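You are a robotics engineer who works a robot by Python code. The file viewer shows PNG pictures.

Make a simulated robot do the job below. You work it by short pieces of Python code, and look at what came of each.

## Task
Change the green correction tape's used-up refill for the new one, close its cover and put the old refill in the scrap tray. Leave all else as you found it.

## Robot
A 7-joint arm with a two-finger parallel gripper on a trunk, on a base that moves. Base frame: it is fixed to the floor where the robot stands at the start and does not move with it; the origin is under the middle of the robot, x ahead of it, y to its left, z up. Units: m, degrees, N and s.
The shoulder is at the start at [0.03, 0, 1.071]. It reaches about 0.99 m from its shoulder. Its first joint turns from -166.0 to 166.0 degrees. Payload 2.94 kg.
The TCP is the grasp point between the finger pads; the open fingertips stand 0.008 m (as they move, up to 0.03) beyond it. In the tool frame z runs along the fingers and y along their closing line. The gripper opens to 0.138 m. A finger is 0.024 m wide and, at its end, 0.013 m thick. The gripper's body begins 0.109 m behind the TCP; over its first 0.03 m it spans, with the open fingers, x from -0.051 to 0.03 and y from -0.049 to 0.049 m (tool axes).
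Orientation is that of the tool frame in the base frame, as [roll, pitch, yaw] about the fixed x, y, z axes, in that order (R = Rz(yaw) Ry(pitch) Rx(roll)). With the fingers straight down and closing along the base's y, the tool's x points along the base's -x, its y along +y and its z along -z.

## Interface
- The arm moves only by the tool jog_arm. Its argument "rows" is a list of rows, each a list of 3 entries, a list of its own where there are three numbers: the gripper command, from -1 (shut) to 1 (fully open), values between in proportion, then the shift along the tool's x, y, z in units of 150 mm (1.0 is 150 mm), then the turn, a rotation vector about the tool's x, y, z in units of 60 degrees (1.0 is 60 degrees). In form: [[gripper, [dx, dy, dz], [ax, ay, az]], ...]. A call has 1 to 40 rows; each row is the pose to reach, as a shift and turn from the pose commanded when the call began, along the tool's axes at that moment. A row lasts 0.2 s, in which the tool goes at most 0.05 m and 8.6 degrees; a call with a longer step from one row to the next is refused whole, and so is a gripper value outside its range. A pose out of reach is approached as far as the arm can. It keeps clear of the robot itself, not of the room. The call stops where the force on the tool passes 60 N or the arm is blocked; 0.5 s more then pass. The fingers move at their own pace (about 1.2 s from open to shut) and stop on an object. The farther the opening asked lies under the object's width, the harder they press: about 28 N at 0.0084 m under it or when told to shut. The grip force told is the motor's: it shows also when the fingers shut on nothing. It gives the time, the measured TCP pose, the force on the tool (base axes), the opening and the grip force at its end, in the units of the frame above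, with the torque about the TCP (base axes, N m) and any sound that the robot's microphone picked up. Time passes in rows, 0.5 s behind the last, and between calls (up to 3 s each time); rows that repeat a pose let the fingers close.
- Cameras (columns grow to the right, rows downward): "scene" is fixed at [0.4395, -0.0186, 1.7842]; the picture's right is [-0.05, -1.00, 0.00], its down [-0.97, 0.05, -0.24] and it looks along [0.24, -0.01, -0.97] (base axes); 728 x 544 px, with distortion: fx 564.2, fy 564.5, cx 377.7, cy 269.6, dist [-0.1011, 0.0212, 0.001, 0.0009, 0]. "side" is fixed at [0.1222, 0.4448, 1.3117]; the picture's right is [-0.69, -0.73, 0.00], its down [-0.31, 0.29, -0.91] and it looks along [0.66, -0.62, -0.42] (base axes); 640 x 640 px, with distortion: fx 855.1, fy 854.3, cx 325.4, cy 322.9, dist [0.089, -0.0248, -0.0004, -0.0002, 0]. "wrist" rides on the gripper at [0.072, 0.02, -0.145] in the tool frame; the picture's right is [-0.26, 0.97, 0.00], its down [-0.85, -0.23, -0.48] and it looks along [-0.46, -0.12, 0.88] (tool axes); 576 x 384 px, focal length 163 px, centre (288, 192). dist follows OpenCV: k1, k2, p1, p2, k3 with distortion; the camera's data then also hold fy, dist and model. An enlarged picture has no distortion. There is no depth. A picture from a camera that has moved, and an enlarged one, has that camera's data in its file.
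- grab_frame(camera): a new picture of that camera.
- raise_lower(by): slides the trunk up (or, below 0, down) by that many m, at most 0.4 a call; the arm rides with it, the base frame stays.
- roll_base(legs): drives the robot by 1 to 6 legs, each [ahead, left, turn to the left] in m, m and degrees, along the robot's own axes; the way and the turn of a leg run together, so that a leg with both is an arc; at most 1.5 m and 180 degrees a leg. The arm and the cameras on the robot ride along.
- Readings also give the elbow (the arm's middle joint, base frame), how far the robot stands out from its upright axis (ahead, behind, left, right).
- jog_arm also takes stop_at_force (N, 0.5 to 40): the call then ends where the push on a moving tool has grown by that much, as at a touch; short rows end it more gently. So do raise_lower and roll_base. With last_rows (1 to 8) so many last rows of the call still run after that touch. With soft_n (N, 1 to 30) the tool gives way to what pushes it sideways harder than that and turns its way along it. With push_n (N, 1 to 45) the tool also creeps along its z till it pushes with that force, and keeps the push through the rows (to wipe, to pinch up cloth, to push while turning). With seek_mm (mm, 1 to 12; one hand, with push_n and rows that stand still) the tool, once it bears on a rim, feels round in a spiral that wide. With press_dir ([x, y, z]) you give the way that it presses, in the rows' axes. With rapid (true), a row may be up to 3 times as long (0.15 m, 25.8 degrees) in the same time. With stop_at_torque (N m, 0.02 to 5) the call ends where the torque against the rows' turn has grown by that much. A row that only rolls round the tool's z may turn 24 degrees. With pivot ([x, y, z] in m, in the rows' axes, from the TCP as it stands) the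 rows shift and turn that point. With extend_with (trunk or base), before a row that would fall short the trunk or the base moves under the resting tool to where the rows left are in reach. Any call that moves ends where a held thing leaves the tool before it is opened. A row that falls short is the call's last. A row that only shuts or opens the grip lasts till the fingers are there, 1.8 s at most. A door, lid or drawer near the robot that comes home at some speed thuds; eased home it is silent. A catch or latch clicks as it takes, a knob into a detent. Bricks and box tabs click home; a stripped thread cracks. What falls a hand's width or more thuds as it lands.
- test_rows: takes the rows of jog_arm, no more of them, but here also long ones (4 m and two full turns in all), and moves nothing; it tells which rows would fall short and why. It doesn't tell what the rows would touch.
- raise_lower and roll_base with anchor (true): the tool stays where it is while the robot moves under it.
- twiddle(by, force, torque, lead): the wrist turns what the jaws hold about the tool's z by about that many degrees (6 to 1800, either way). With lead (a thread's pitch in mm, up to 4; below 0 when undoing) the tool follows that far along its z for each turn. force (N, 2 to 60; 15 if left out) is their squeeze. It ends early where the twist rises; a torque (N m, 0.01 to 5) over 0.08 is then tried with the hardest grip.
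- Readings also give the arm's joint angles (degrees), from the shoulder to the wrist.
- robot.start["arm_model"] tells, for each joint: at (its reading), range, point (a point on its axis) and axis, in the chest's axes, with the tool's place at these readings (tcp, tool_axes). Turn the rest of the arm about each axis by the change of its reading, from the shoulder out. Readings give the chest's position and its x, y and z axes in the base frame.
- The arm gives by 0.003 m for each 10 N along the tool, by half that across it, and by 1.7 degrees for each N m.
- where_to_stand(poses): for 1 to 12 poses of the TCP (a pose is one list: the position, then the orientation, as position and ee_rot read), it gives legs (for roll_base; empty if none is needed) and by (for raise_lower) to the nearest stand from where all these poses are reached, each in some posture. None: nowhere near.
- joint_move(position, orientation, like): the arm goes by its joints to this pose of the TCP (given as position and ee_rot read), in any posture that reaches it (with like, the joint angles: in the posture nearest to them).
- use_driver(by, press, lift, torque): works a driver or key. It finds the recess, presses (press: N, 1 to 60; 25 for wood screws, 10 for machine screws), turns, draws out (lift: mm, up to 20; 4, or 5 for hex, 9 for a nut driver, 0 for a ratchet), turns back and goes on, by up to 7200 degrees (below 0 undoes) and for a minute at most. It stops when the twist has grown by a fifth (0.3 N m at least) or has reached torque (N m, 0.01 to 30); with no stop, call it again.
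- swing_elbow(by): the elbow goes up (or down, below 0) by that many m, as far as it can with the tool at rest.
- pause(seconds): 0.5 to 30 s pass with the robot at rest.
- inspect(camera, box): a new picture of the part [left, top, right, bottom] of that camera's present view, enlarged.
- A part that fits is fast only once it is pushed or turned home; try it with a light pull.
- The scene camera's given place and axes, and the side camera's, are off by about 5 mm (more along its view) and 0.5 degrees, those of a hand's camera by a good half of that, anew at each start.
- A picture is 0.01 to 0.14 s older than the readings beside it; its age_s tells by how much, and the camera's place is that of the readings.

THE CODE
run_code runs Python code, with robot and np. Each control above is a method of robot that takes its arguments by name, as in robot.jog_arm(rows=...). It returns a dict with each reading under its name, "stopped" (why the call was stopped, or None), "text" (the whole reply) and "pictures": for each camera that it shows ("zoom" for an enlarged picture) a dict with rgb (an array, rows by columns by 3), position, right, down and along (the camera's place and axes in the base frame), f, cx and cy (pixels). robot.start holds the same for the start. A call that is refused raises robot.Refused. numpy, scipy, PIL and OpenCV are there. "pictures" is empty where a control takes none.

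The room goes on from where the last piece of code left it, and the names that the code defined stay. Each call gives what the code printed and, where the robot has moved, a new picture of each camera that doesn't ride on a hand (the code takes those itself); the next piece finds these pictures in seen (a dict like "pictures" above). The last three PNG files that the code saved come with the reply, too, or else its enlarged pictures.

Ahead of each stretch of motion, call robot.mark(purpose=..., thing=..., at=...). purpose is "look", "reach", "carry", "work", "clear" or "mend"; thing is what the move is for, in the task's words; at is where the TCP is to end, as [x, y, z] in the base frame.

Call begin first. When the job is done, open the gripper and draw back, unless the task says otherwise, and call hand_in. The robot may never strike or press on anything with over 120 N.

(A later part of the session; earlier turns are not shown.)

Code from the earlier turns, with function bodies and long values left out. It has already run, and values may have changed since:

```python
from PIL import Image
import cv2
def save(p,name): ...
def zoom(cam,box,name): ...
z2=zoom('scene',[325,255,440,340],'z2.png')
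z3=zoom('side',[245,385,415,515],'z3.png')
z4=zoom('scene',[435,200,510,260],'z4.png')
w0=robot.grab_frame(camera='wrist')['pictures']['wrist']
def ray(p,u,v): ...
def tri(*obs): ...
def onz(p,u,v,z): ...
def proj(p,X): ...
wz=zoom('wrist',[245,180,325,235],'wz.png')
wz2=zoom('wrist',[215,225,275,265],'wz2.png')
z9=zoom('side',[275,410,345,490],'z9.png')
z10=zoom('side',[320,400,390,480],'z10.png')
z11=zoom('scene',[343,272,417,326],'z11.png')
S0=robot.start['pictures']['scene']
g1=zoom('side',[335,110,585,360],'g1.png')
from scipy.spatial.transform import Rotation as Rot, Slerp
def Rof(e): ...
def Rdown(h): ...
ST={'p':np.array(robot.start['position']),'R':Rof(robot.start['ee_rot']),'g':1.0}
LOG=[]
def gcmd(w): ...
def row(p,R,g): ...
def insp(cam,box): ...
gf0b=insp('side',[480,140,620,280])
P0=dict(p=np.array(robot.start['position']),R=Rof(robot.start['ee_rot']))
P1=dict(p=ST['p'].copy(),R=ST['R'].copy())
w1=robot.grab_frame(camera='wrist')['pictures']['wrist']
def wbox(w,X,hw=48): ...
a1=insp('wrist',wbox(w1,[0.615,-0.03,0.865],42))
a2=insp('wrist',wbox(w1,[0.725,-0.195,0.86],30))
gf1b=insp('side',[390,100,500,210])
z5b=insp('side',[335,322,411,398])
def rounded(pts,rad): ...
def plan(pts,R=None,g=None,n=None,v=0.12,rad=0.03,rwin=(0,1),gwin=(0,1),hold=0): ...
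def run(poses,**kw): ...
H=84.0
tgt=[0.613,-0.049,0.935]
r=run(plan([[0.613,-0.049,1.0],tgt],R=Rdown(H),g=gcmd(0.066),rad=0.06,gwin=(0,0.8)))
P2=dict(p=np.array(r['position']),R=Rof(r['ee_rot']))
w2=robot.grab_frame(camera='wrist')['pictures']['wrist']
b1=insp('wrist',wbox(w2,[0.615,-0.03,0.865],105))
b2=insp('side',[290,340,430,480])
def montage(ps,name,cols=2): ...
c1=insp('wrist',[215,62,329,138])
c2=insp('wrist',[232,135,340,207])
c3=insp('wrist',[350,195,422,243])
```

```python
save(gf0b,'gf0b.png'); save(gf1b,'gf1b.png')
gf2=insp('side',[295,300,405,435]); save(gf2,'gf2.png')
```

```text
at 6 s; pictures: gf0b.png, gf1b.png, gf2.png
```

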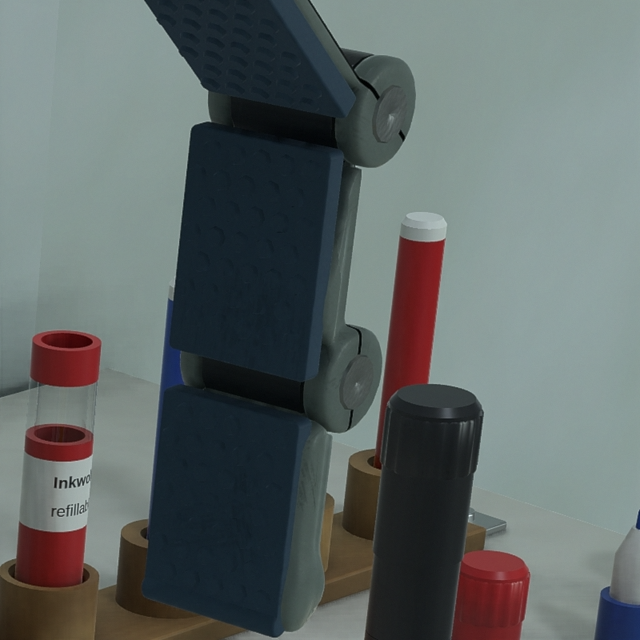

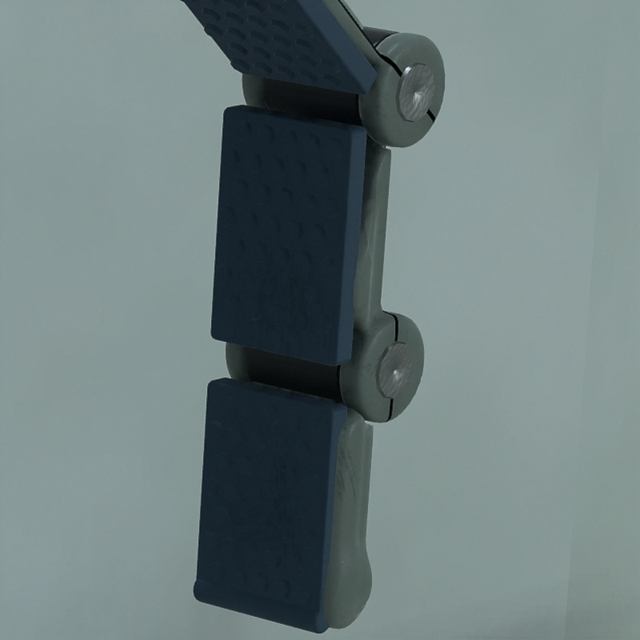

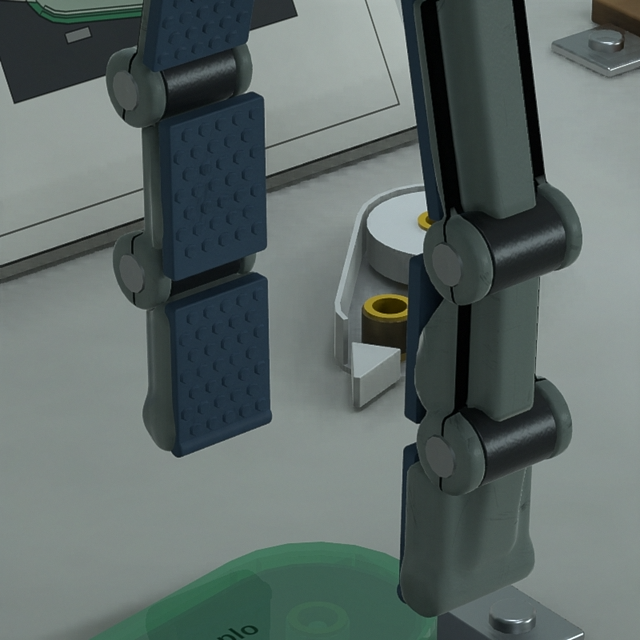

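```python
from scipy.optimize import least_squares
def camR(p):
    M=np.stack([p['right'],p['down'],p['along']],1); U,_,V=np.linalg.svd(M); return U@V
MP=np.array([0.072,0.0195,-0.145])
POS={0:(P0,w0),1:(P1,w1),2:(P2,w2)}
MR=Rot.from_matrix(np.array([P['R'].T@camR(w) for P,w in POS.values()])).mean().as_matrix()
WID={0:0.138,1:0.138,2:0.0676}
OBS=[] # (cam,pose,pic,name,u,v,sigma)
def add(cam,k,pic,s=1.5,**pts):
    for n,(u,v) in pts.items(): OBS.append((cam,k,pic,n,u,v,s))
add('scene',0,z2,boltL=(79,266),boltR=(630,297),hubS=(245,262),hubB=(432,273),cNS=(241,348),cNB=(426,385),cFS=(251,192),tLn=(41,309),tLf=(48,223),tRn=(664,344),tRf=(667,258))
add('scene',0,z4,2,newB=(477,214),newS=(263,343))
add('side',0,z3,boltL=(90,436),boltR=(548,240),hubS=(239,312),hubB=(393,248),cNS=(289,388),cNB=(461,331),tLn=(84,488),tLf=(29,442),tRn=(606,260),tRf=(549,222))
add('side',1,z5b,2,newB=(343,206),newS=(250,358))
add('wrist',0,wz,boltL=(461,181),boltR=(109,227),hubS=(353,222),hubB=(232,236))
add('wrist',0,wz2,newB=(241,259),newS=(332,187))
add('wrist',1,a1,boltL=(513,135),boltR=(92,202),hubS=(389,172),hubB=(242,194),cNS=(380,101),cNB=(230,103),tLn=(539,97),tLf=(541,164),tRn=(61,173),tRf=(75,236))
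add('wrist',1,a2,newB=(239,237),newS=(348,138))
add('wrist',2,c1,boltL=(241,82),hubS=(295,307),cFS=(386,279),cNS=(212,329),tLn=(177,49),tLf=(283,15))
add('wrist',2,c2,boltR=(333,306),hubB=(283,153),cFB=(394,111),tRn=(301,339),tRf=(380,321))
add('wrist',2,c3,newB=(339,254),newS=(198,128))
# gripper points: name = G_<kind>_<finger sign>
add('side',0,gf0b,2,G_J1_m=(390,114),G_J2_m=(359,380),G_Tp_m=(277,636),G_Tm_m=(143,598))
add('side',0,g1,G_J1_p=(145,284),G_J2_p=(141,459))
add('side',1,gf1b,2,G_J1_m=(417,92),G_J2_m=(396,369),G_Tp_m=(319,632),G_Tm_m=(195,598))
add('side',2,gf2,2,G_J1_p=(125,92),G_J2_p=(132,273),G_Tp_p=(180,456),G_Tm_p=(271,421),G_J1_m=(447,266),G_J2_m=(440,457))
add('wrist',2,c2,2,G_Tp_m=(120,202),G_Tm_m=(159,298),G_Tp_p=(446,116))
def BA(verbose=True):
    global SOL
    names=sorted({o[3] for o in OBS if not o[3].startswith('G_')})
    ks=sorted(POS)
    init={n:tri(*[(o[2],o[4],o[5]) for o in OBS if o[3]==n])[0] for n in names}
    def unpack(x):
        s={'scene':x[0:6],'side':x[6:12],'wrist':x[12:18],'g':x[18:24]};i=24
        s['pose']={};s['zt']={};s['w']={}
        for k in ks:
            d=x[i:i+8];i+=8;P=POS[k][0]
            s['pose'][k]=(P['p']+d[:3],P['R']@Rot.from_rotvec(d[3:6]).as_matrix()); s['zt'][k]=(0.008 if WID[k]>0.13 else 0.027)+d[6]; s['w'][k]=WID[k]+d[7]
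        s['X']={}
        for n in names: s['X'][n]=init[n]+x[i:i+3];i+=3
        return s
    def res(x,det=False):
        s=unpack(x);R=[];D=[]
        for c in('scene','side'): R+=list(s[c][:3]/np.array([.004,.004,.007]))+list(s[c][3:]/np.radians(.4))
        R+=list(s['wrist'][:3]/np.array([.0025,.0025,.004]))+list(s['wrist'][3:]/np.radians(.3))
        R+=list(s['g']/np.array([.005,.005,.02,.02,.001,.001]))
        for k in ks:
            P,w=POS[k];p,Rm=s['pose'][k]
            R+=list((p-P['p'])/.0006)+list(Rot.from_matrix(P['R'].T@Rm).as_rotvec()/np.radians(.1))
            R+=list((p+Rm@MP-w['position'])/.0007)+list(Rot.from_matrix(camR(w).T@Rm@MR).as_rotvec()/np.radians(.1))
            R+=[(s['zt'][k]-0.008)/.0006 if WID[k]>0.13 else (s['zt'][k]-0.027)/.01,(s['w'][k]-WID[k])/.0005]
        for cam,k,pic,n,u,v,sg in OBS:
            X=gpt(s,k,n) if n.startswith('G_') else s['X'][n]
            e=proj(fix(pic,cam,k,s),X)[0]-[u,v];R+=list(e/sg);D.append((cam,k,n,np.round(e,1)))
        return D if det else np.array(R)
    o=least_squares(res,np.zeros(24+8*len(ks)+3*len(names)),x_scale=1e-3,loss='soft_l1',f_scale=2)
    SOL=unpack(o.x); sd=np.sqrt(np.diag(np.linalg.inv(o.jac.T@o.jac)))
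    if verbose:
        for c in('scene','side','wrist'): print(c,SOL[c][:3]*1000,np.degrees(SOL[c][3:]))
        print('g',SOL['g']*1000,'zt',{k:round(v,4) for k,v in SOL['zt'].items()})
        for k in ks: print('pose',k,SOL['pose'][k][0],Rot.from_matrix(SOL['pose'][k][1]).as_euler('xyz',degrees=True))
        for j,n in enumerate(names): print(n,SOL['X'][n],np.round(sd[24+8*len(ks)+3*j:][:3]*1000,1))
        print('cost',o.cost,len(o.fun)-len(o.x),[d for d in res(o.x,True) if np.abs(d[3]).max()>2.5])
def gpt(s,k,n):
    _,kind,f=n.split('_');sg=1 if f=='p' else -1;g=s['g'];w=s['w'][k];zt=s['zt'][k]
    if kind[0]=='J': q=[0.014+g[0],sg*(w/2+0.009+g[1]),zt-(0.075+g[2] if kind=='J1' else 0.037+g[3])]
    else: q=[(0.0115+g[4])*(1 if kind=='Tp' else -1),sg*(w/2+g[5]),zt]
    p,Rm=s['pose'][k]; return p+Rm@np.array(q)
def fix(pic,cam,k=None,s=None):
    s=s or SOL; d=s[cam]
    if cam=='wrist':
        p,Rm=s['pose'][k] if not isinstance(k,tuple) else k; c=p+Rm@MP;C=Rm@MR
    else: c=np.array(pic['position']);C=camR(pic)
    c=c+C@d[:3];C=C@Rot.from_rotvec(d[3:]).as_matrix()
    q=dict(pic);q.update(position=c,right=C[:,0],down=C[:,1],along=C[:,2]);return q
import time;t=time.time();BA();print(time.time()-t)
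```

```text
scene [-3.0197 -0.0113  1.1825] [ 0.0165 -0.363   0.0789]
side [ 0.8592 -2.0694 -2.4162] [ 0.2116 -0.2051  0.3571]
wrist [0.6731 2.5533 4.3601] [-0.2105  0.0628 -0.0052]
g [-0.55    5.1736  2.0209  0.2278  0.4076  0.7454] zt {0: np.float64(0.008), 1: np.float64(0.008), 2: np.float64(0.0273)}
pose 0 [0.4311 0.0357 1.1031] [-179.93     -0.0327  179.9827]
pose 1 [ 0.5809 -0.0447  1.103 ] [-179.9636   -0.0174  179.9758]
pose 2 [ 0.6132 -0.0491  0.934 ] [-179.8711    0.0403   84.1886]
boltL [0.622  0.0477 0.866 ] [0.6 0.6 1.2]
boltR [ 0.6063 -0.0956  0.8658] [0.5 0.6 1.2]
cFB [0.64   1.2444 5.0382] [2.2994e+05 4.0162e+08 1.2957e+09]
cFS [0.6377 0.0018 0.874 ] [0.6 0.6 2.5]
cNB [ 0.5849 -0.0409  0.8729] [0.6 0.5 1.2]
cNS [0.5967 0.0062 0.8729] [0.5 0.5 1.2]
hubB [ 0.6121 -0.0439  0.8832] [0.5 0.5 1.1]
hubS [0.6173 0.004  0.8835] [0.5 0.5 1.2]
newB [ 0.7338 -0.2076  0.8728] [0.9 0.9 1.3]
newS [ 0.7106 -0.1653  0.8731] [0.8 0.8 1.3]
tLf [0.6349 0.0558 0.8618] [0.6 0.6 1.3]
tLn [0.6118 0.0583 0.862 ] [0.6 0.6 1.2]
tRf [ 0.6167 -0.1065  0.8624] [0.6 0.6 1.2]
tRn [ 0.5939 -0.104   0.8621] [0.5 0.6 1.2]
cost 28.926931687729994 126 [('side', 0, 'G_Tm_m', array([ 0.5, -2.7])), ('side', 1, 'G_J1_m', array([-2.7,  0.9])), ('side', 2, 'G_J1_p', array([ 3. , -0.2]))]
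6.579666376113892
at 6 s; pictures: none, as the robot has not moved
```

```python
OBS[:]=[o for o in OBS if o[3]!='cFB']
X=SOL['X']; HB=X['hubB'].copy();HS=X['hubS'].copy()
print('heading hubs',np.degrees(np.arctan2(*(HS-HB)[[1,0]])),'bolts',np.degrees(np.arctan2(*(X['boltL']-X['boltR'])[[1,0]])),np.linalg.norm(HS-HB),'new',np.degrees(np.arctan2(*(X['newS']-X['newB'])[[1,0]])),np.linalg.norm(X['newS']-X['newB']))
f9=fix(z9,'side');fc1=fix(c1,'wrist',2);fc2=fix(c2,'wrist',2);f11=fix(z11,'scene')
def outline(B,h,rb,rs,z,L=0.0482):
    al=np.arcsin((rb-rs)/L);h=np.radians(h)
    a=np.linspace(np.pi/2-al,3*np.pi/2+al,40);b=np.linspace(-np.pi/2+al,np.pi/2-al,30)
    P=np.r_[np.c_[rb*np.cos(a),rb*np.sin(a)],np.c_[L+rs*np.cos(b),rs*np.sin(b)]]
    P=P@np.array([[np.cos(h),np.sin(h)],[-np.sin(h),np.cos(h)]])+np.array(B)[:2]
    return np.c_[P,np.full(len(P),z)]
def overlay(pic,curves):
    im=np.ascontiguousarray(np.asarray(pic['rgb']).astype(np.uint8)).copy()
    cols=[(255,0,0),(255,255,0),(0,200,255),(255,0,255),(255,255,255)]
    for i,c in enumerate(curves): cv2.polylines(im,[np.round(proj(pic,c)*16).astype(np.int32)],True,cols[i%5],1,cv2.LINE_AA,4)
    return im
# text on the cover's top
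print('W',tri((f11,224,225),(f9,319,251),(fc1,310,326)),'o',tri((f11,389,247),(f9,522,186),(fc2,262,88)))
def zat(pic,u,v,xy):
    o,d=ray(pic,u,v);t=((np.array(xy)[:2]-o[:2])@d[:2])/(d[:2]@d[:2]);return (o+t*d)[2]
zt=0.8858
e=onz(f9,322,368,zt);print(e,np.linalg.norm((e-HS)[:2]),'seam',zat(f9,323,439,e),'bottom',zat(f9,324,493,e))
cur=[outline(HB,83.8,0.0242,0.0160,z) for z in (zt,zat(f9,323,439,e),zat(f9,324,493,e))]
montage([overlay(f9,cur),overlay(fix(z10,'side'),cur)],'m1.png')
montage([overlay(fc1,cur[:1]),overlay(fc2,cur[:1])],'m2.png')
montage([overlay(f11,cur[:1])],'m3.png',1)
```

```text
heading hubs 83.76271255138133 bolts 83.76556145505825 0.048165498439052885 new 118.78002022799393 0.04825055527162576
W (array([0.6193, 0.0002, 0.8878]), [0.2, 0.1, 0.2]) o (array([ 0.614 , -0.0268,  0.8873]), [0.4, 0.2, 0.3])
[0.6035 0.014  0.8858] 0.017090385234148693 seam 0.8763576159611786 bottom 0.8691101193604618
at 6 s; pictures: m1.png, m2.png, m3.png
```

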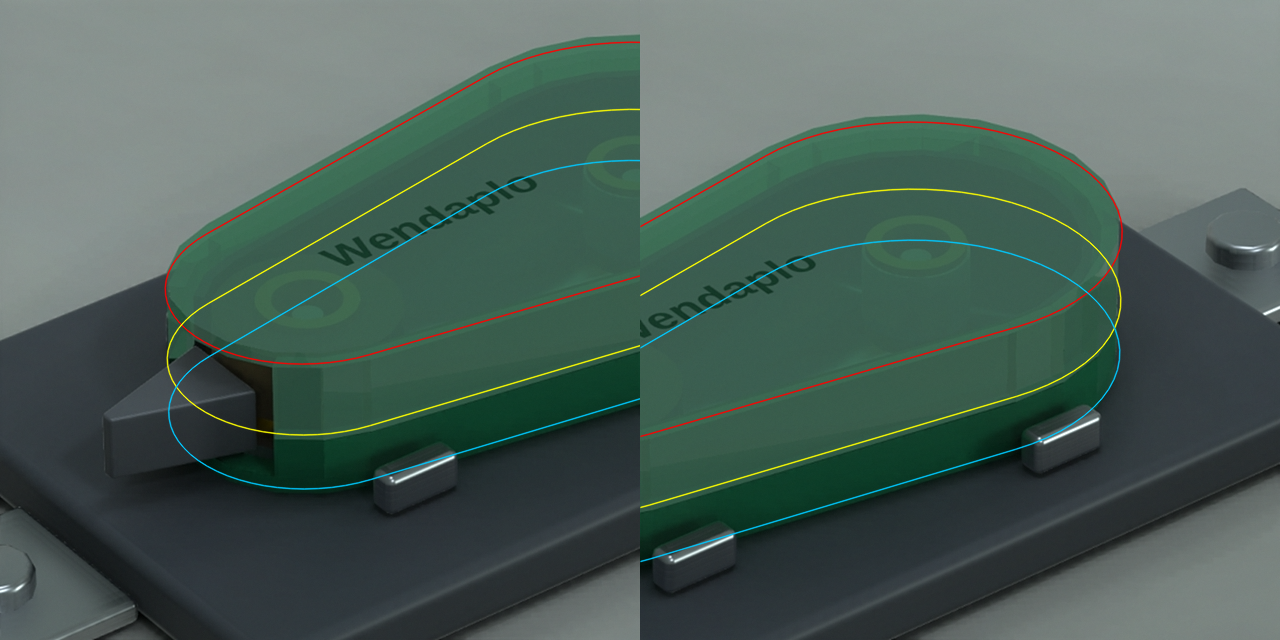

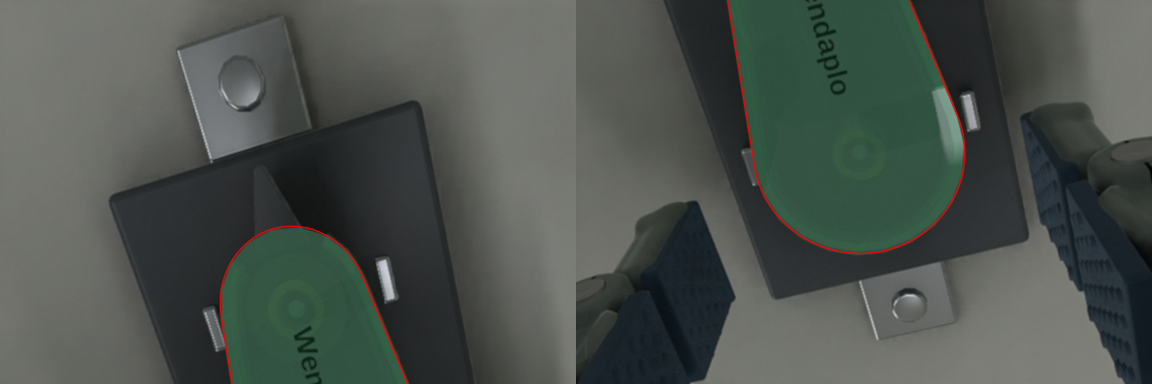

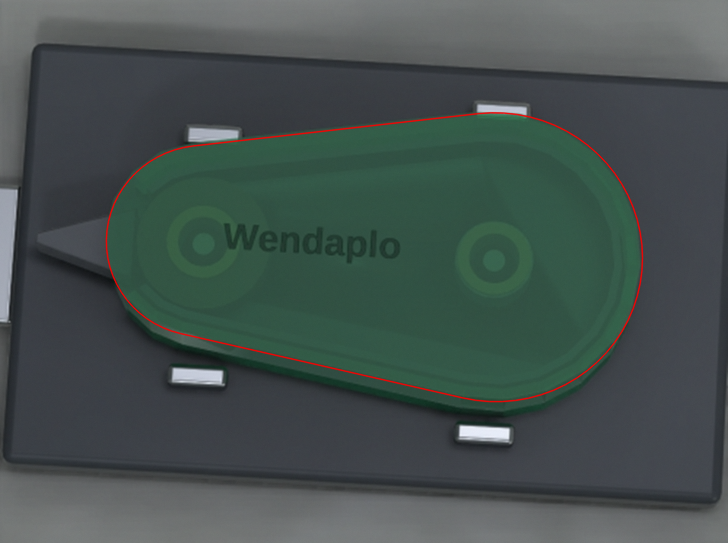

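```python
OFF=np.array([0.0002,-0.0001,-0.001]); HOFF=0.15
def uv(h): return np.array([np.cos(np.radians(h)),np.sin(np.radians(h)),0])
HT=83.77
GC=np.r_[HB[:2],0.9071]+0.003*uv(HT)-OFF
RT=Rdown(HT-HOFF)
robot.mark(purpose='reach',thing="green correction tape's cover",at=GC.tolist())
r=run(plan([GC+[0,0,0.014],GC],R=RT,g=gcmd(0.058),n=6,rad=0.012))
def snap(k,r):
    w=robot.grab_frame(camera='wrist')['pictures']['wrist']
    POS[k]=(dict(p=np.array(r['position']),R=Rof(r['ee_rot'])),w);WID[k]=r['grip_width'];return w
w3=snap(3,r)
d1=insp('wrist',wbox(w3,HB,57)); d2=insp('wrist',wbox(w3,HS+[0,0.018,0],66)); montage([d1,d2],'m1.png')
d3=insp('side',[285,360,405,480]); save(d3,'d3.png')
```

```text
clock: 7.2 | position: [0.6123, -0.0409, 0.9075] | ee_rot: [-179.7, 0.1, 83.7] | ft_force: [0.4, 0.2, -0.1] | wrist_torque: [-0.05, 0.0, -0.03] | grip_width: 0.0576 | grasp_force: 0.1 | stopped: None | meas-cmd mm [ 0.1 -0.1 -0.6]
at 7 s; pictures: scene, side, m1.png, d3.png
```

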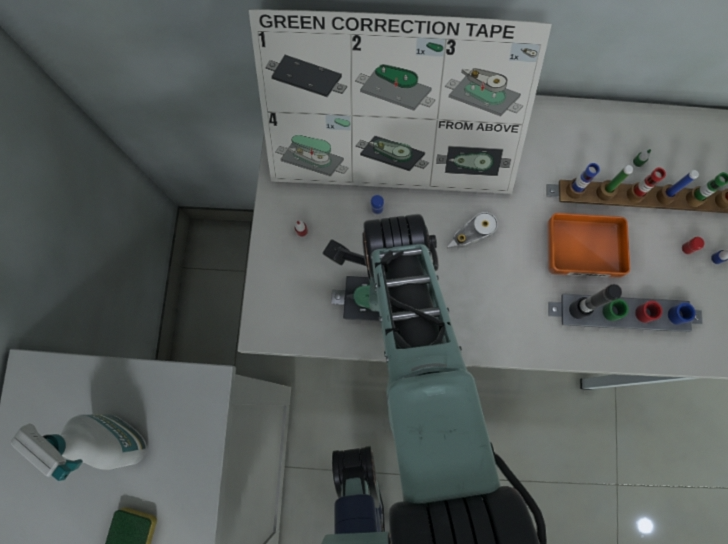

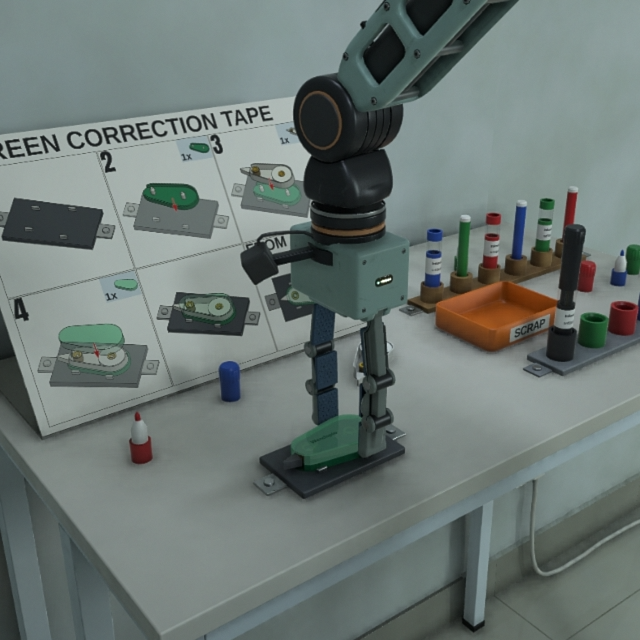

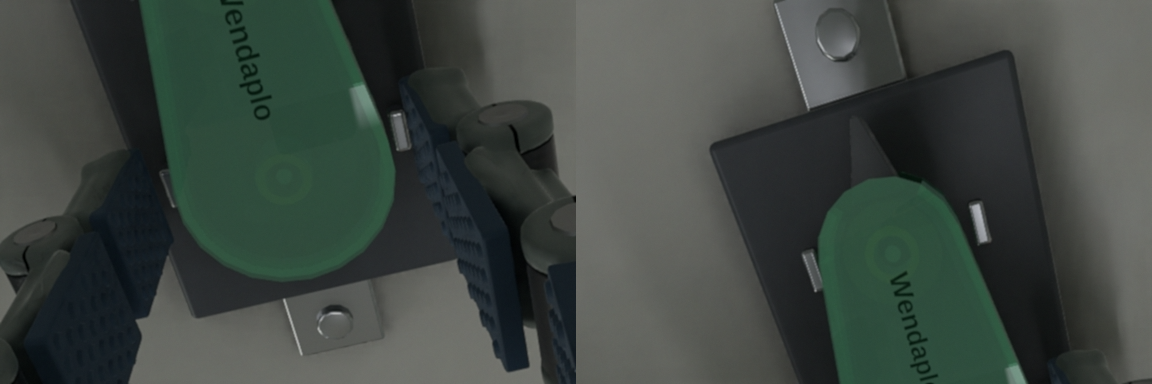

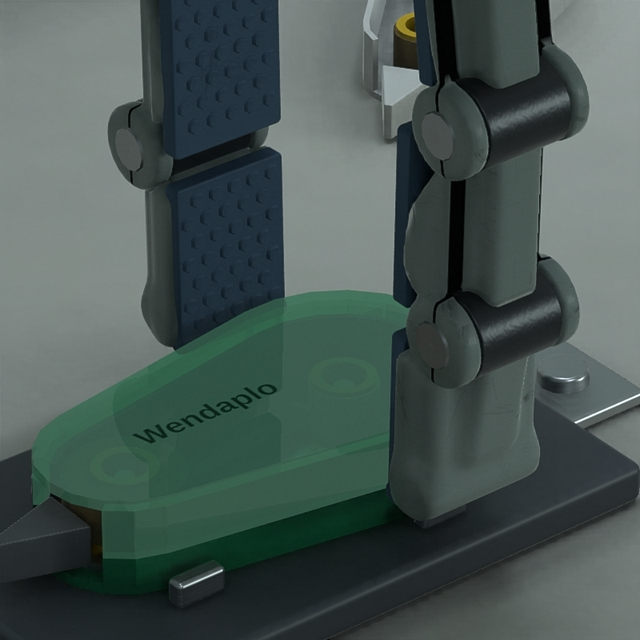

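```python
add('wrist',3,d1,hubB=(284,179),boltR=(335,322),cFB=(400,131),tRn=(302,355),tRf=(383,337))
add('wrist',2,c2,cFB=(394,111)); add('scene',0,z2,2.5,cFB=(437,178))
add('wrist',3,d2,boltL=(837-576,33),hubS=(891-576,253),cFS=(980-576,222),cNS=(812-576,271))
add('wrist',3,d1,2,G_Tp_m=(137,151),G_Tp_p=(399,83))
add('side',3,d3,2,G_J2_p=(128,150),G_J1_m=(436,137),G_J2_m=(431,345))
BA()
```

```text
scene [-3.244   0.1363  1.3192] [ 0.0307 -0.3631  0.0786]
side [ 1.1377 -1.9442 -2.1805] [ 0.2274 -0.2317  0.394 ]
wrist [0.7416 2.3472 4.2895] [-0.2506  0.0778 -0.0035]
g [-0.403   5.0953  1.9383  0.2294  0.3369  0.7105] zt {0: np.float64(0.008), 1: np.float64(0.008), 2: np.float64(0.0272), 3: np.float64(0.028)}
pose 0 [0.4311 0.0358 1.1031] [-179.9376   -0.0362  179.9767]
pose 1 [ 0.5809 -0.0446  1.103 ] [-179.9676   -0.0164  179.9745]
pose 2 [ 0.6131 -0.049   0.9341] [-179.8699    0.0219   84.1871]
pose 3 [ 0.6121 -0.0419  0.9071] [-179.7612    0.1029   83.7268]
boltL [0.6221 0.0478 0.8662] [0.4 0.5 1.2]
boltR [ 0.6065 -0.0953  0.8657] [0.4 0.5 1.1]
cFB [ 0.6392 -0.0467  0.8727] [0.4 0.7 2.1]
cFS [0.6378 0.002  0.8738] [0.4 0.5 2.2]
cNB [ 0.585  -0.0407  0.8731] [0.5 0.5 1.1]
cNS [0.5967 0.0064 0.8731] [0.4 0.4 1.1]
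hubB [ 0.6121 -0.0437  0.8834] [0.4 0.4 1.1]
hubS [0.6174 0.0042 0.8838] [0.4 0.4 1.1]
newB [ 0.7339 -0.2073  0.873 ] [0.8 0.8 1.2]
newS [ 0.7106 -0.165   0.8733] [0.7 0.7 1.2]
tLf [0.6349 0.056  0.862 ] [0.5 0.5 1.2]
tLn [0.6118 0.0585 0.8623] [0.5 0.5 1.2]
tRf [ 0.6167 -0.1062  0.8625] [0.4 0.5 1.1]
tRn [ 0.5939 -0.1037  0.8624] [0.4 0.5 1.1]
cost 37.37171727220769 162 [('side', 0, 'G_Tm_m', array([ 0.6, -2.7])), ('side', 1, 'G_J1_m', array([-2.6,  1.2])), ('side', 1, 'G_J2_m', array([ 2.7, -0.7])), ('side', 2, 'G_J1_p', array([2.7, 0.3])), ('wrist', 3, 'G_Tp_p', array([ 1.1, -2.8]))]
at 7 s; pictures: none, as the robot has not moved
```

```python
def grip(w,n=1):
    return run([(ST['p'].copy(),ST['R'].copy(),gcmd(w))]*n)
robot.mark(purpose='work',thing="green correction tape's cover",at=(GC+[0,0,0.022]).tolist())
r=grip(0.038,2)
w4=snap(4,r)
e1=insp('wrist',wbox(w3,HB,57)); e2=insp('wrist',wbox(w3,HS+[0,0.018,0],66)); e3=insp('side',[285,360,405,480])
if 0.042<r['grip_width']<0.051:
    r=run(plan([GC+[0,0,0.022]],n=6),stop_at_force=28)
e4=insp('wrist',wbox(w3,HB,57)); e5=insp('wrist',wbox(w3,HS+[0,0.018,0],66)); e6=insp('side',[275,360,405,490])
montage([e1,e2,e4,e5],'m1.png'); montage([e3,e6],'m2.png')
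```

```text
clock: 8.6 | position: [0.6124, -0.041, 0.9076] | ee_rot: [-179.8, 0.1, 83.7] | ft_force: [-0.3, -0.6, -0.4] | mean force: [0.19, -0.13, 0.08] | wrist_torque: [0.01, 0.03, -0.01] | grip_width: 0.0475 | grasp_force: 26.2 | stopped: None | meas-cmd mm [ 0.2 -0.2 -0.5]
clock: 10.2 | position: [0.6123, -0.0406, 0.9307] | ee_rot: [-179.7, 0.1, 83.7] | ft_force: [-0.1, 0.1, -0.4] | wrist_torque: [-0.03, -0.01, -0.01] | grip_width: 0.0475 | grasp_force: 25.9 | heard: pop | stopped: None | meas-cmd mm [0.1 0.2 0.6]
at 10 s; pictures: scene, side, m1.png, m2.png
```

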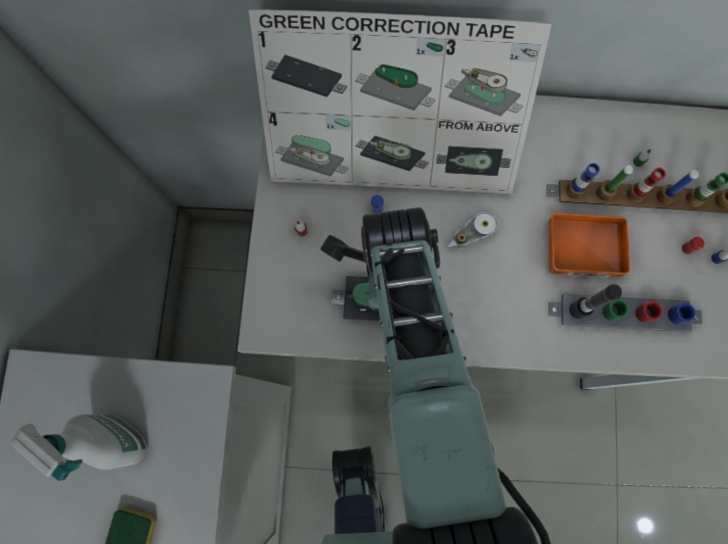

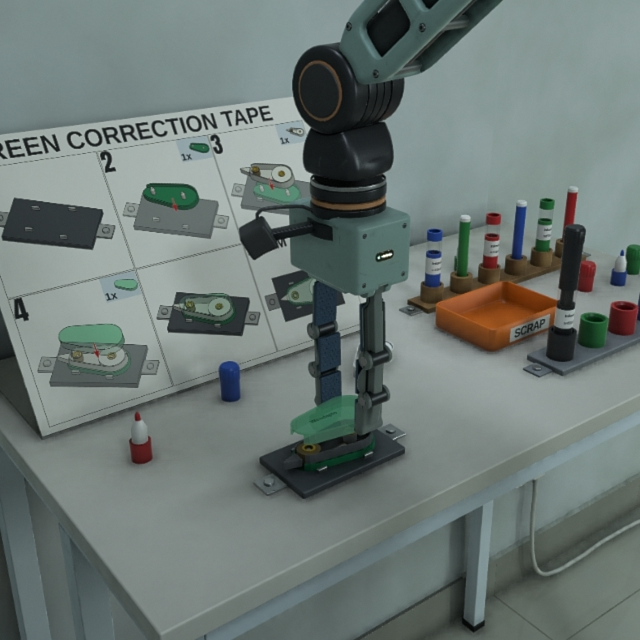

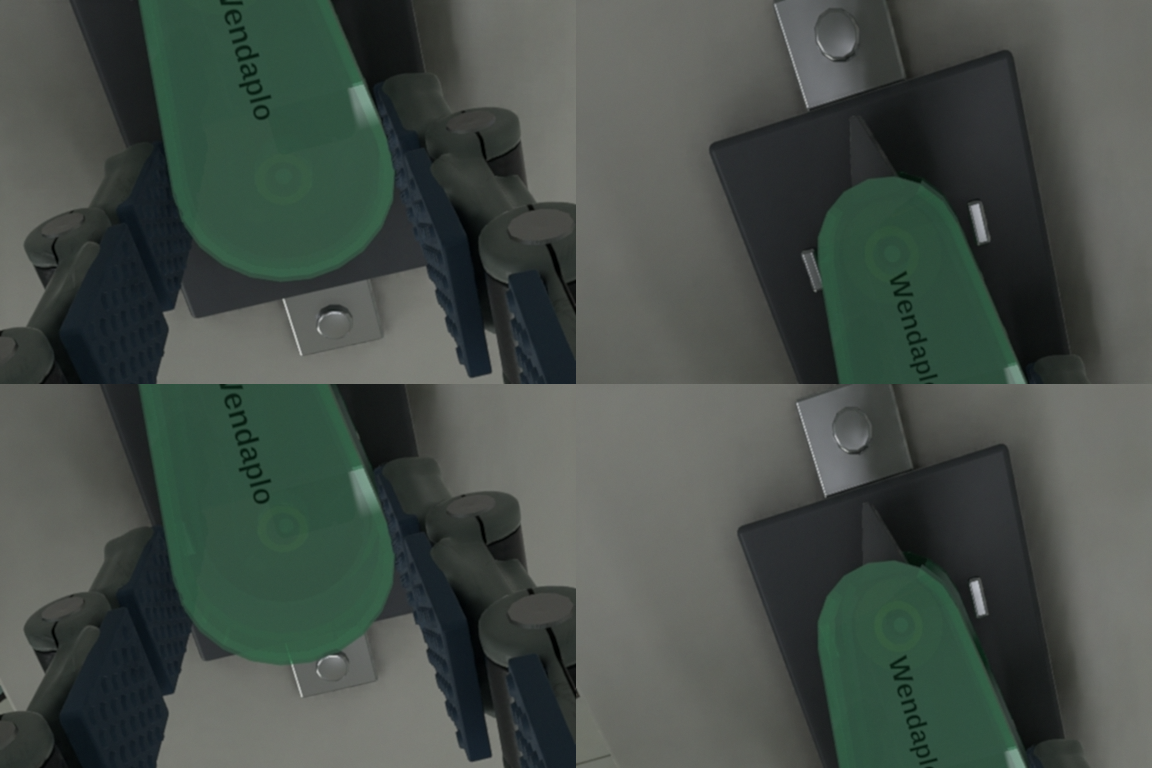

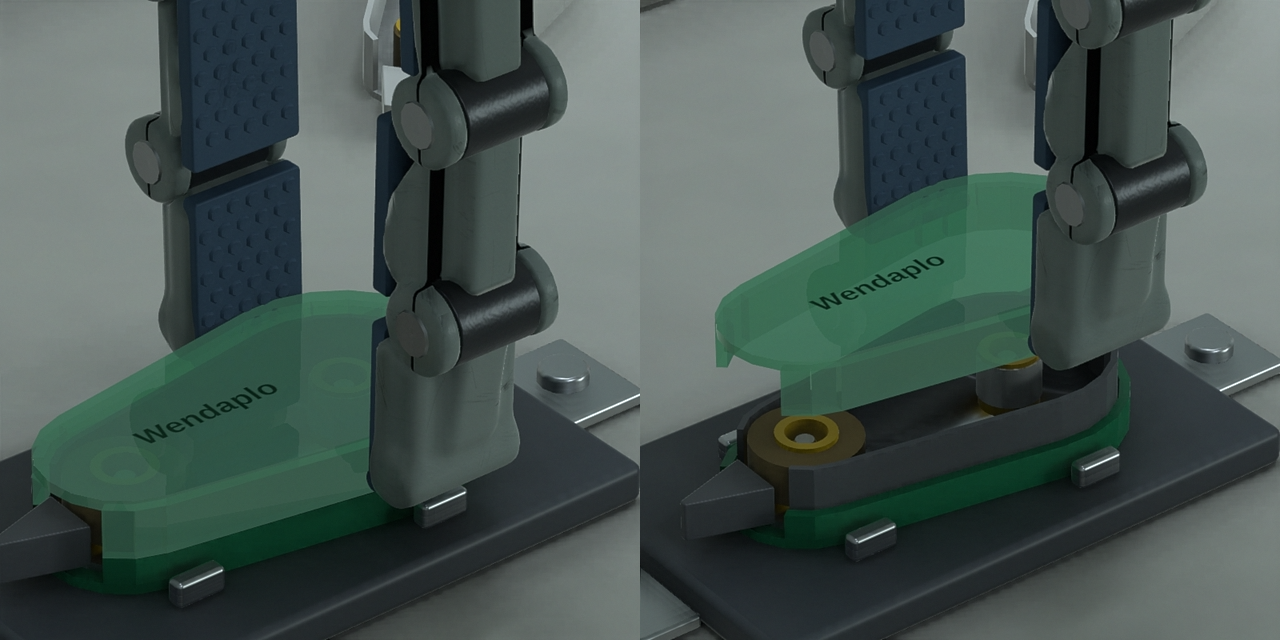

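```python
PC=GC+0.14*uv(HT); PC[2]=0.8924
print(PC, onz(fix(S0,'scene'),246,290,0.86))
robot.mark(purpose='carry',thing="green correction tape's cover",at=PC.tolist())
r=run(plan([[PC[0],PC[1],0.936],PC+[0,0,0.004]],rad=0.03,n=8))
r=run(plan([PC+[0,0,-0.002]],n=5),stop_at_force=2.5)
f1=insp('side',[140,400,300,560]); save(f1,'f1.png')
```

```text
[0.6274 0.0983 0.8924] [0.6427 0.2021 0.86  ]
clock: 12.2 | position: [0.6265, 0.0979, 0.8963] | ee_rot: [179.8, -0.3, 83.8] | ft_force: [0.1, -0.1, 0.1] | wrist_torque: [0.04, 0.01, -0.02] | grip_width: 0.0475 | grasp_force: 26.0 | stopped: None | meas-cmd mm [-0.9 -0.4 -0.1]
clock: 13.7 | position: [0.6275, 0.0988, 0.8927] | ee_rot: [179.8, -0.3, 83.8] | ft_force: [0.6, 0.8, -0.5] | wrist_torque: [-0.01, 0.01, 0.02] | grip_width: 0.0475 | grasp_force: 25.6 | stopped in row 5: the force on the tool changed by as much as was asked; the commanded pose now lies on the row's line, as far along as the tool got | stopped: stopped in row 5: the force on the tool changed by as much as was asked; the commanded pose now lies on the row's line, as far along as the tool got | meas-cmd mm [0.1 0.5 2.3]
at 14 s; pictures: scene, side, f1.png
```

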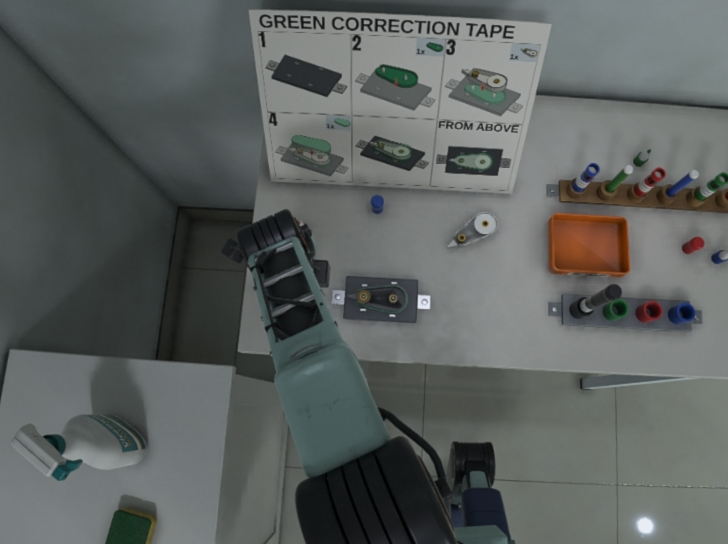

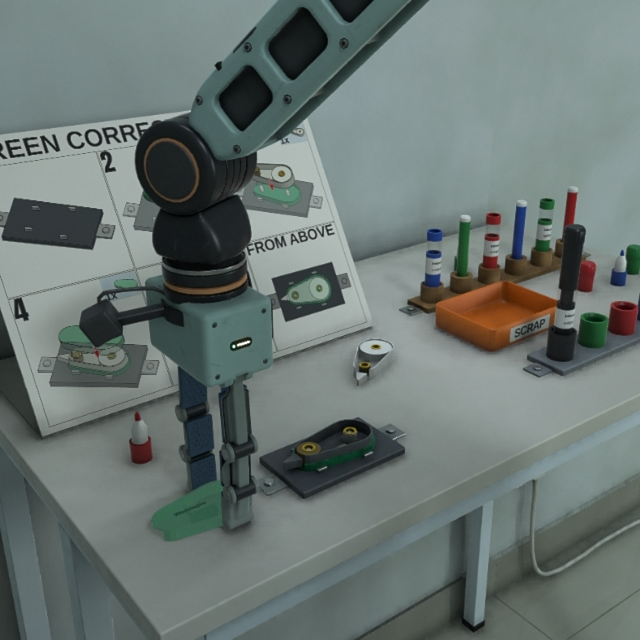

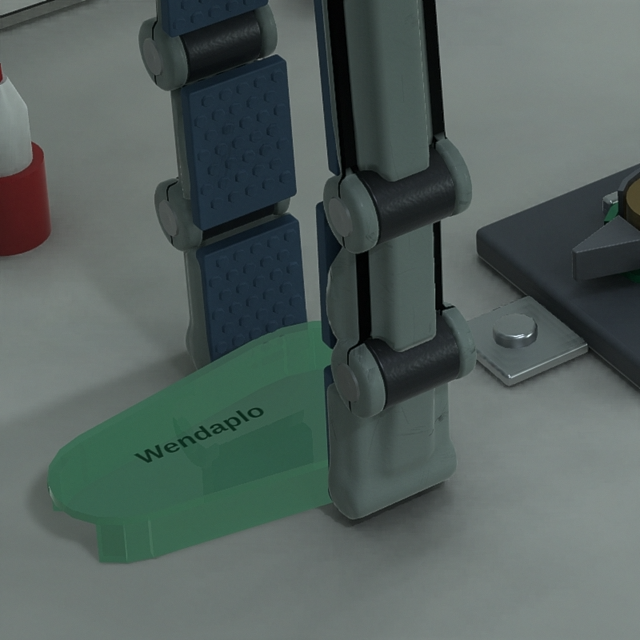

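```python
ST['p']=np.r_[PC[:2],r['position'][2]]; PC=ST['p'].copy()
w5=snap(5,r)
e7=insp('wrist',wbox(w3,HB,57)); e8=insp('wrist',wbox(w3,HS+[0,0.018,0],66))
X=SOL['X']; HB=X['hubB'].copy();HS=X['hubS'].copy();NB=X['newB'].copy();NS=X['newS'].copy()
BOXS=[343,272,417,326]; BOXD=[278,392,386,500]
o1=insp('scene',BOXS); o2=insp('side',BOXD)
cur=[outline(HB,HT,0.0200,0.0120,0.8838),outline(HB,HT,0.0239,0.0159,0.876)]
montage([o1,overlay(fix(o1,'scene'),cur)],'m1.png'); montage([o2,overlay(fix(o2,'side'),cur)],'m2.png')
HN=np.degrees(np.arctan2(*(NS-NB)[[1,0]]));print(HN)
cur=[outline(NB,HN,0.0200,0.0120,0.8734),outline(NB,HN,0.02,0.012,0.8605)]
montage([overlay(fix(z4,'scene'),cur),overlay(fix(z5b,'side'),cur)],'m3.png')
```

```text
118.78684907074292
at 14 s; pictures: m1.png, m2.png, m3.png
```

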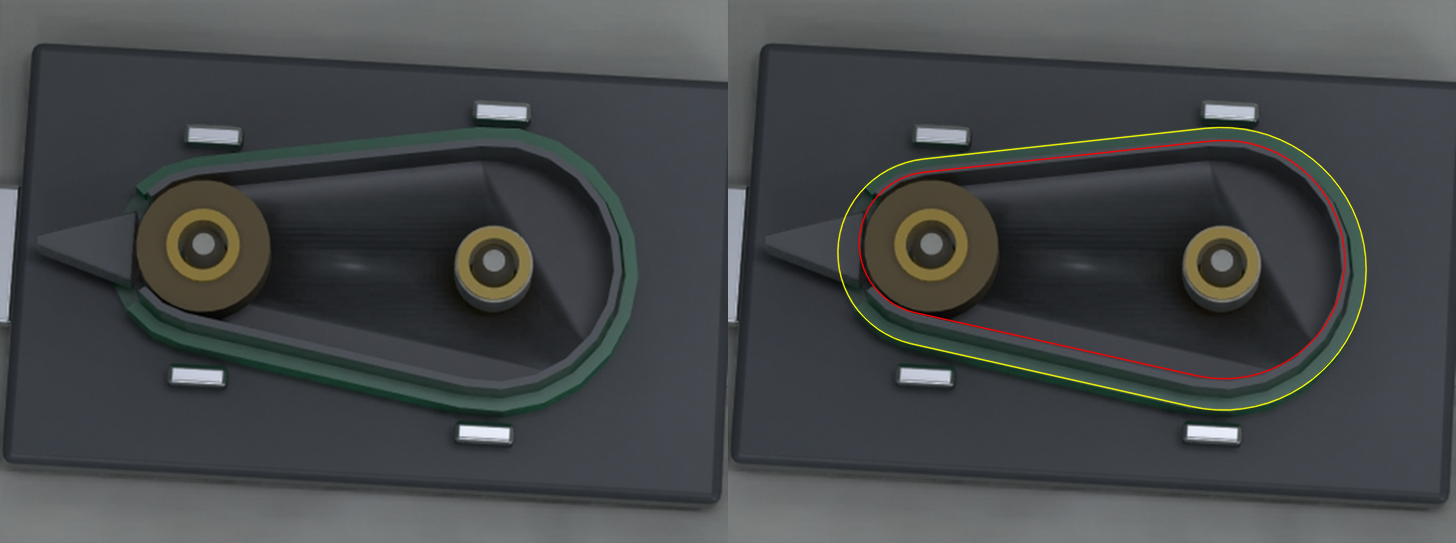

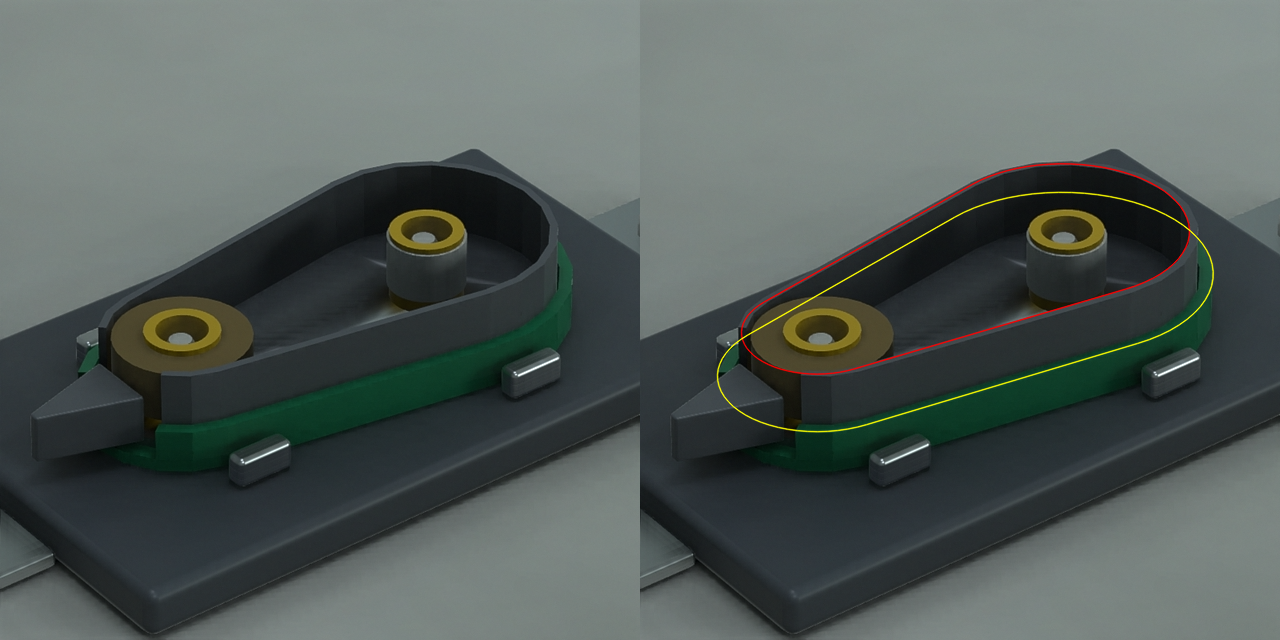

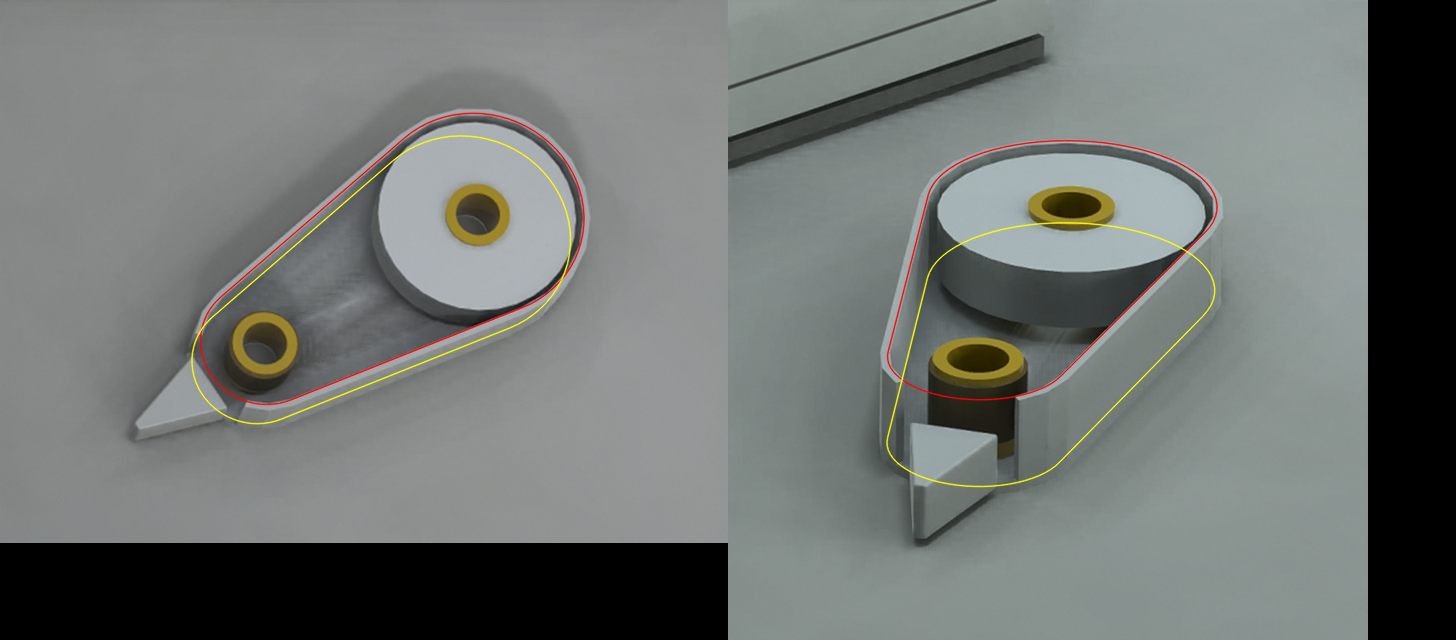

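```python
robot.mark(purpose='clear',thing="green correction tape's cover",at=PC.tolist())
r=grip(0.058)
GR=GC.copy(); GR[2]=0.9084
robot.mark(purpose='reach',thing="old refill",at=GR.tolist())
r=run(plan([[PC[0],PC[1],0.937],[GR[0],GR[1],0.937],GR],rad=0.025,n=11,g=gcmd(0.054),gwin=(0.4,0.5)))
w6=snap(6,r)
BW1=wbox(w3,HB,57);BW2=wbox(w3,HS+[0,0.018,0],66)
h1=insp('wrist',BW1); h2=insp('wrist',BW2); h3=insp('side',[285,360,405,480])
montage([h1,h2],'m1.png'); save(h3,'h3.png')
```

```text
clock: 14.9 | position: [0.6275, 0.0989, 0.8928] | ee_rot: [179.8, -0.3, 83.8] | ft_force: [-0.4, 0.3, 0.1] | mean force: [-0.1, 0.07, -0.02] | wrist_torque: [0.0, 0.01, 0.05] | grip_width: 0.0576 | grasp_force: 0.1 | stopped: None | meas-cmd mm [0.1 0.6 0.1]
clock: 17.4 | position: [0.6117, -0.0404, 0.9085] | ee_rot: [-180.0, -0.3, 83.8] | ft_force: [-0.2, -0.6, 0.0] | wrist_torque: [-0.05, 0.0, 0.02] | grip_width: 0.0537 | grasp_force: 0.0 | stopped: None | meas-cmd mm [-0.5  0.4  0.1]
at 17 s; pictures: scene, side, m1.png, h3.png
```

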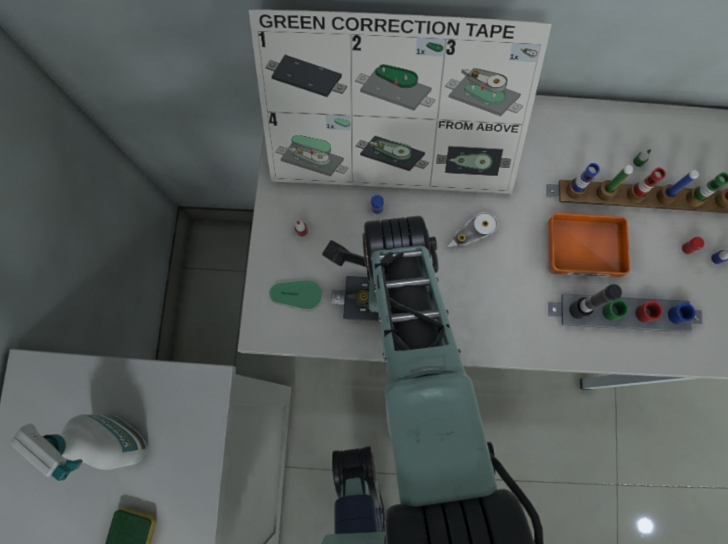

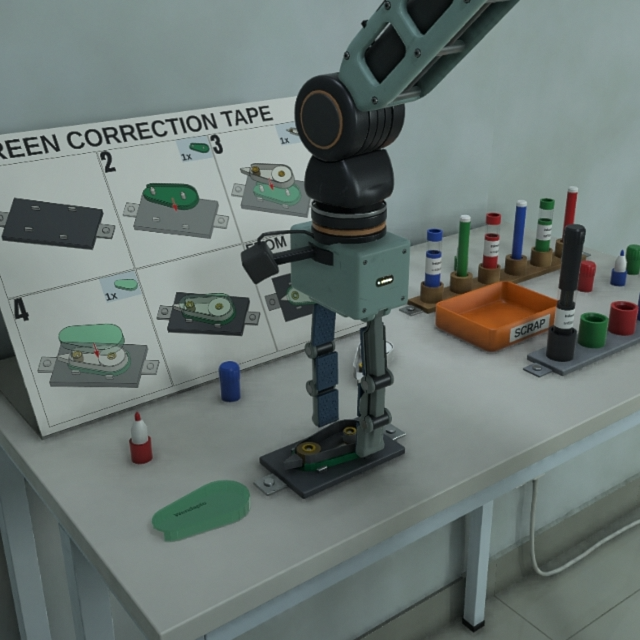

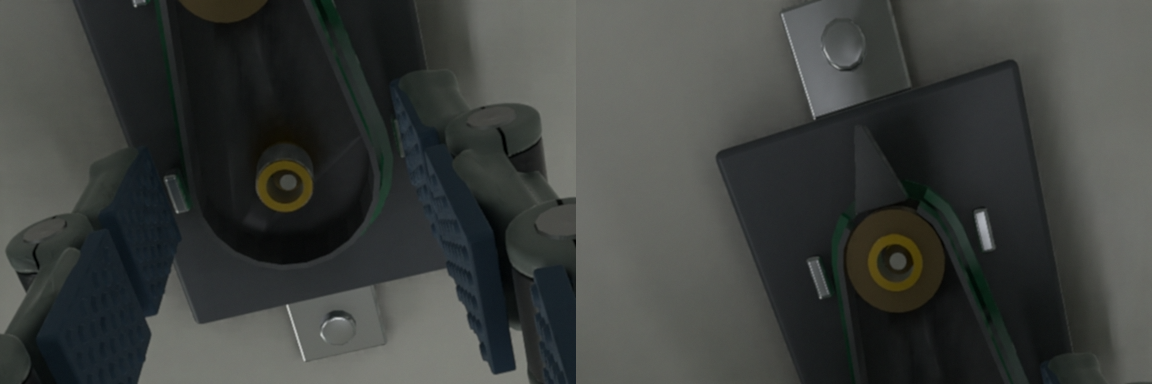

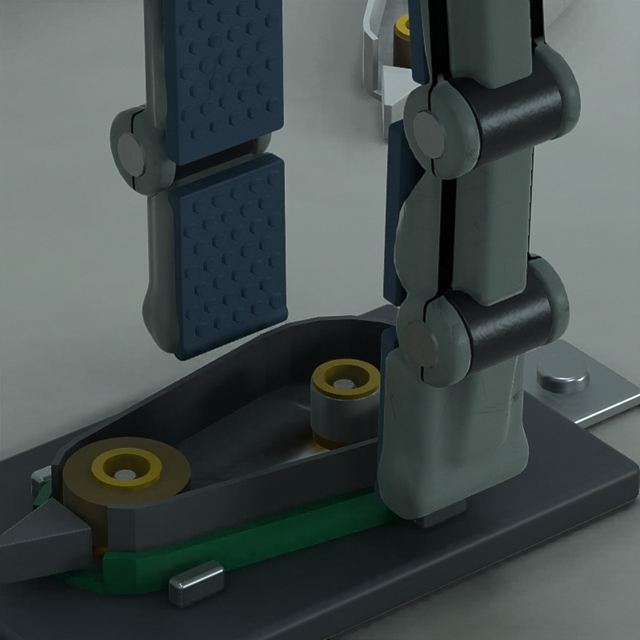

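```python
robot.mark(purpose='work',thing="old refill",at=(GR+[0,0,0.022]).tolist())
r=grip(0.032,1)
w7=snap(7,r)
i1=insp('wrist',BW1); i2=insp('wrist',BW2); i3=insp('side',[285,360,405,480])
if 0.037<r['grip_width']<0.044:
    r=run(plan([GR+[0,0,0.022]],n=6),stop_at_force=25)
w8=snap(8,r)
i4=insp('wrist',BW1); i5=insp('wrist',BW2); i6=insp('side',[275,360,405,490])
montage([i1,i2,i4,i5],'m1.png'); montage([i3,i6],'m2.png')
```

```text
clock: 18.2 | position: [0.6117, -0.0404, 0.9085] | ee_rot: [-180.0, -0.3, 83.8] | ft_force: [-0.7, -0.1, 0.1] | mean force: [0.07, 0.1, -0.17] | wrist_torque: [0.03, 0.01, -0.01] | grip_width: 0.0418 | grasp_force: 25.5 | stopped: None | meas-cmd mm [-0.5  0.4  0.1]
clock: 19.8 | position: [0.6102, -0.0405, 0.9293] | ee_rot: [-180.0, -0.3, 83.8] | ft_force: [0.3, 0.0, 0.1] | wrist_torque: [0.03, -0.02, 0.0] | grip_width: 0.0418 | grasp_force: 25.0 | stopped: None | meas-cmd mm [-2.   0.3 -1.1]
at 20 s; pictures: scene, side, m1.png, m2.png
```

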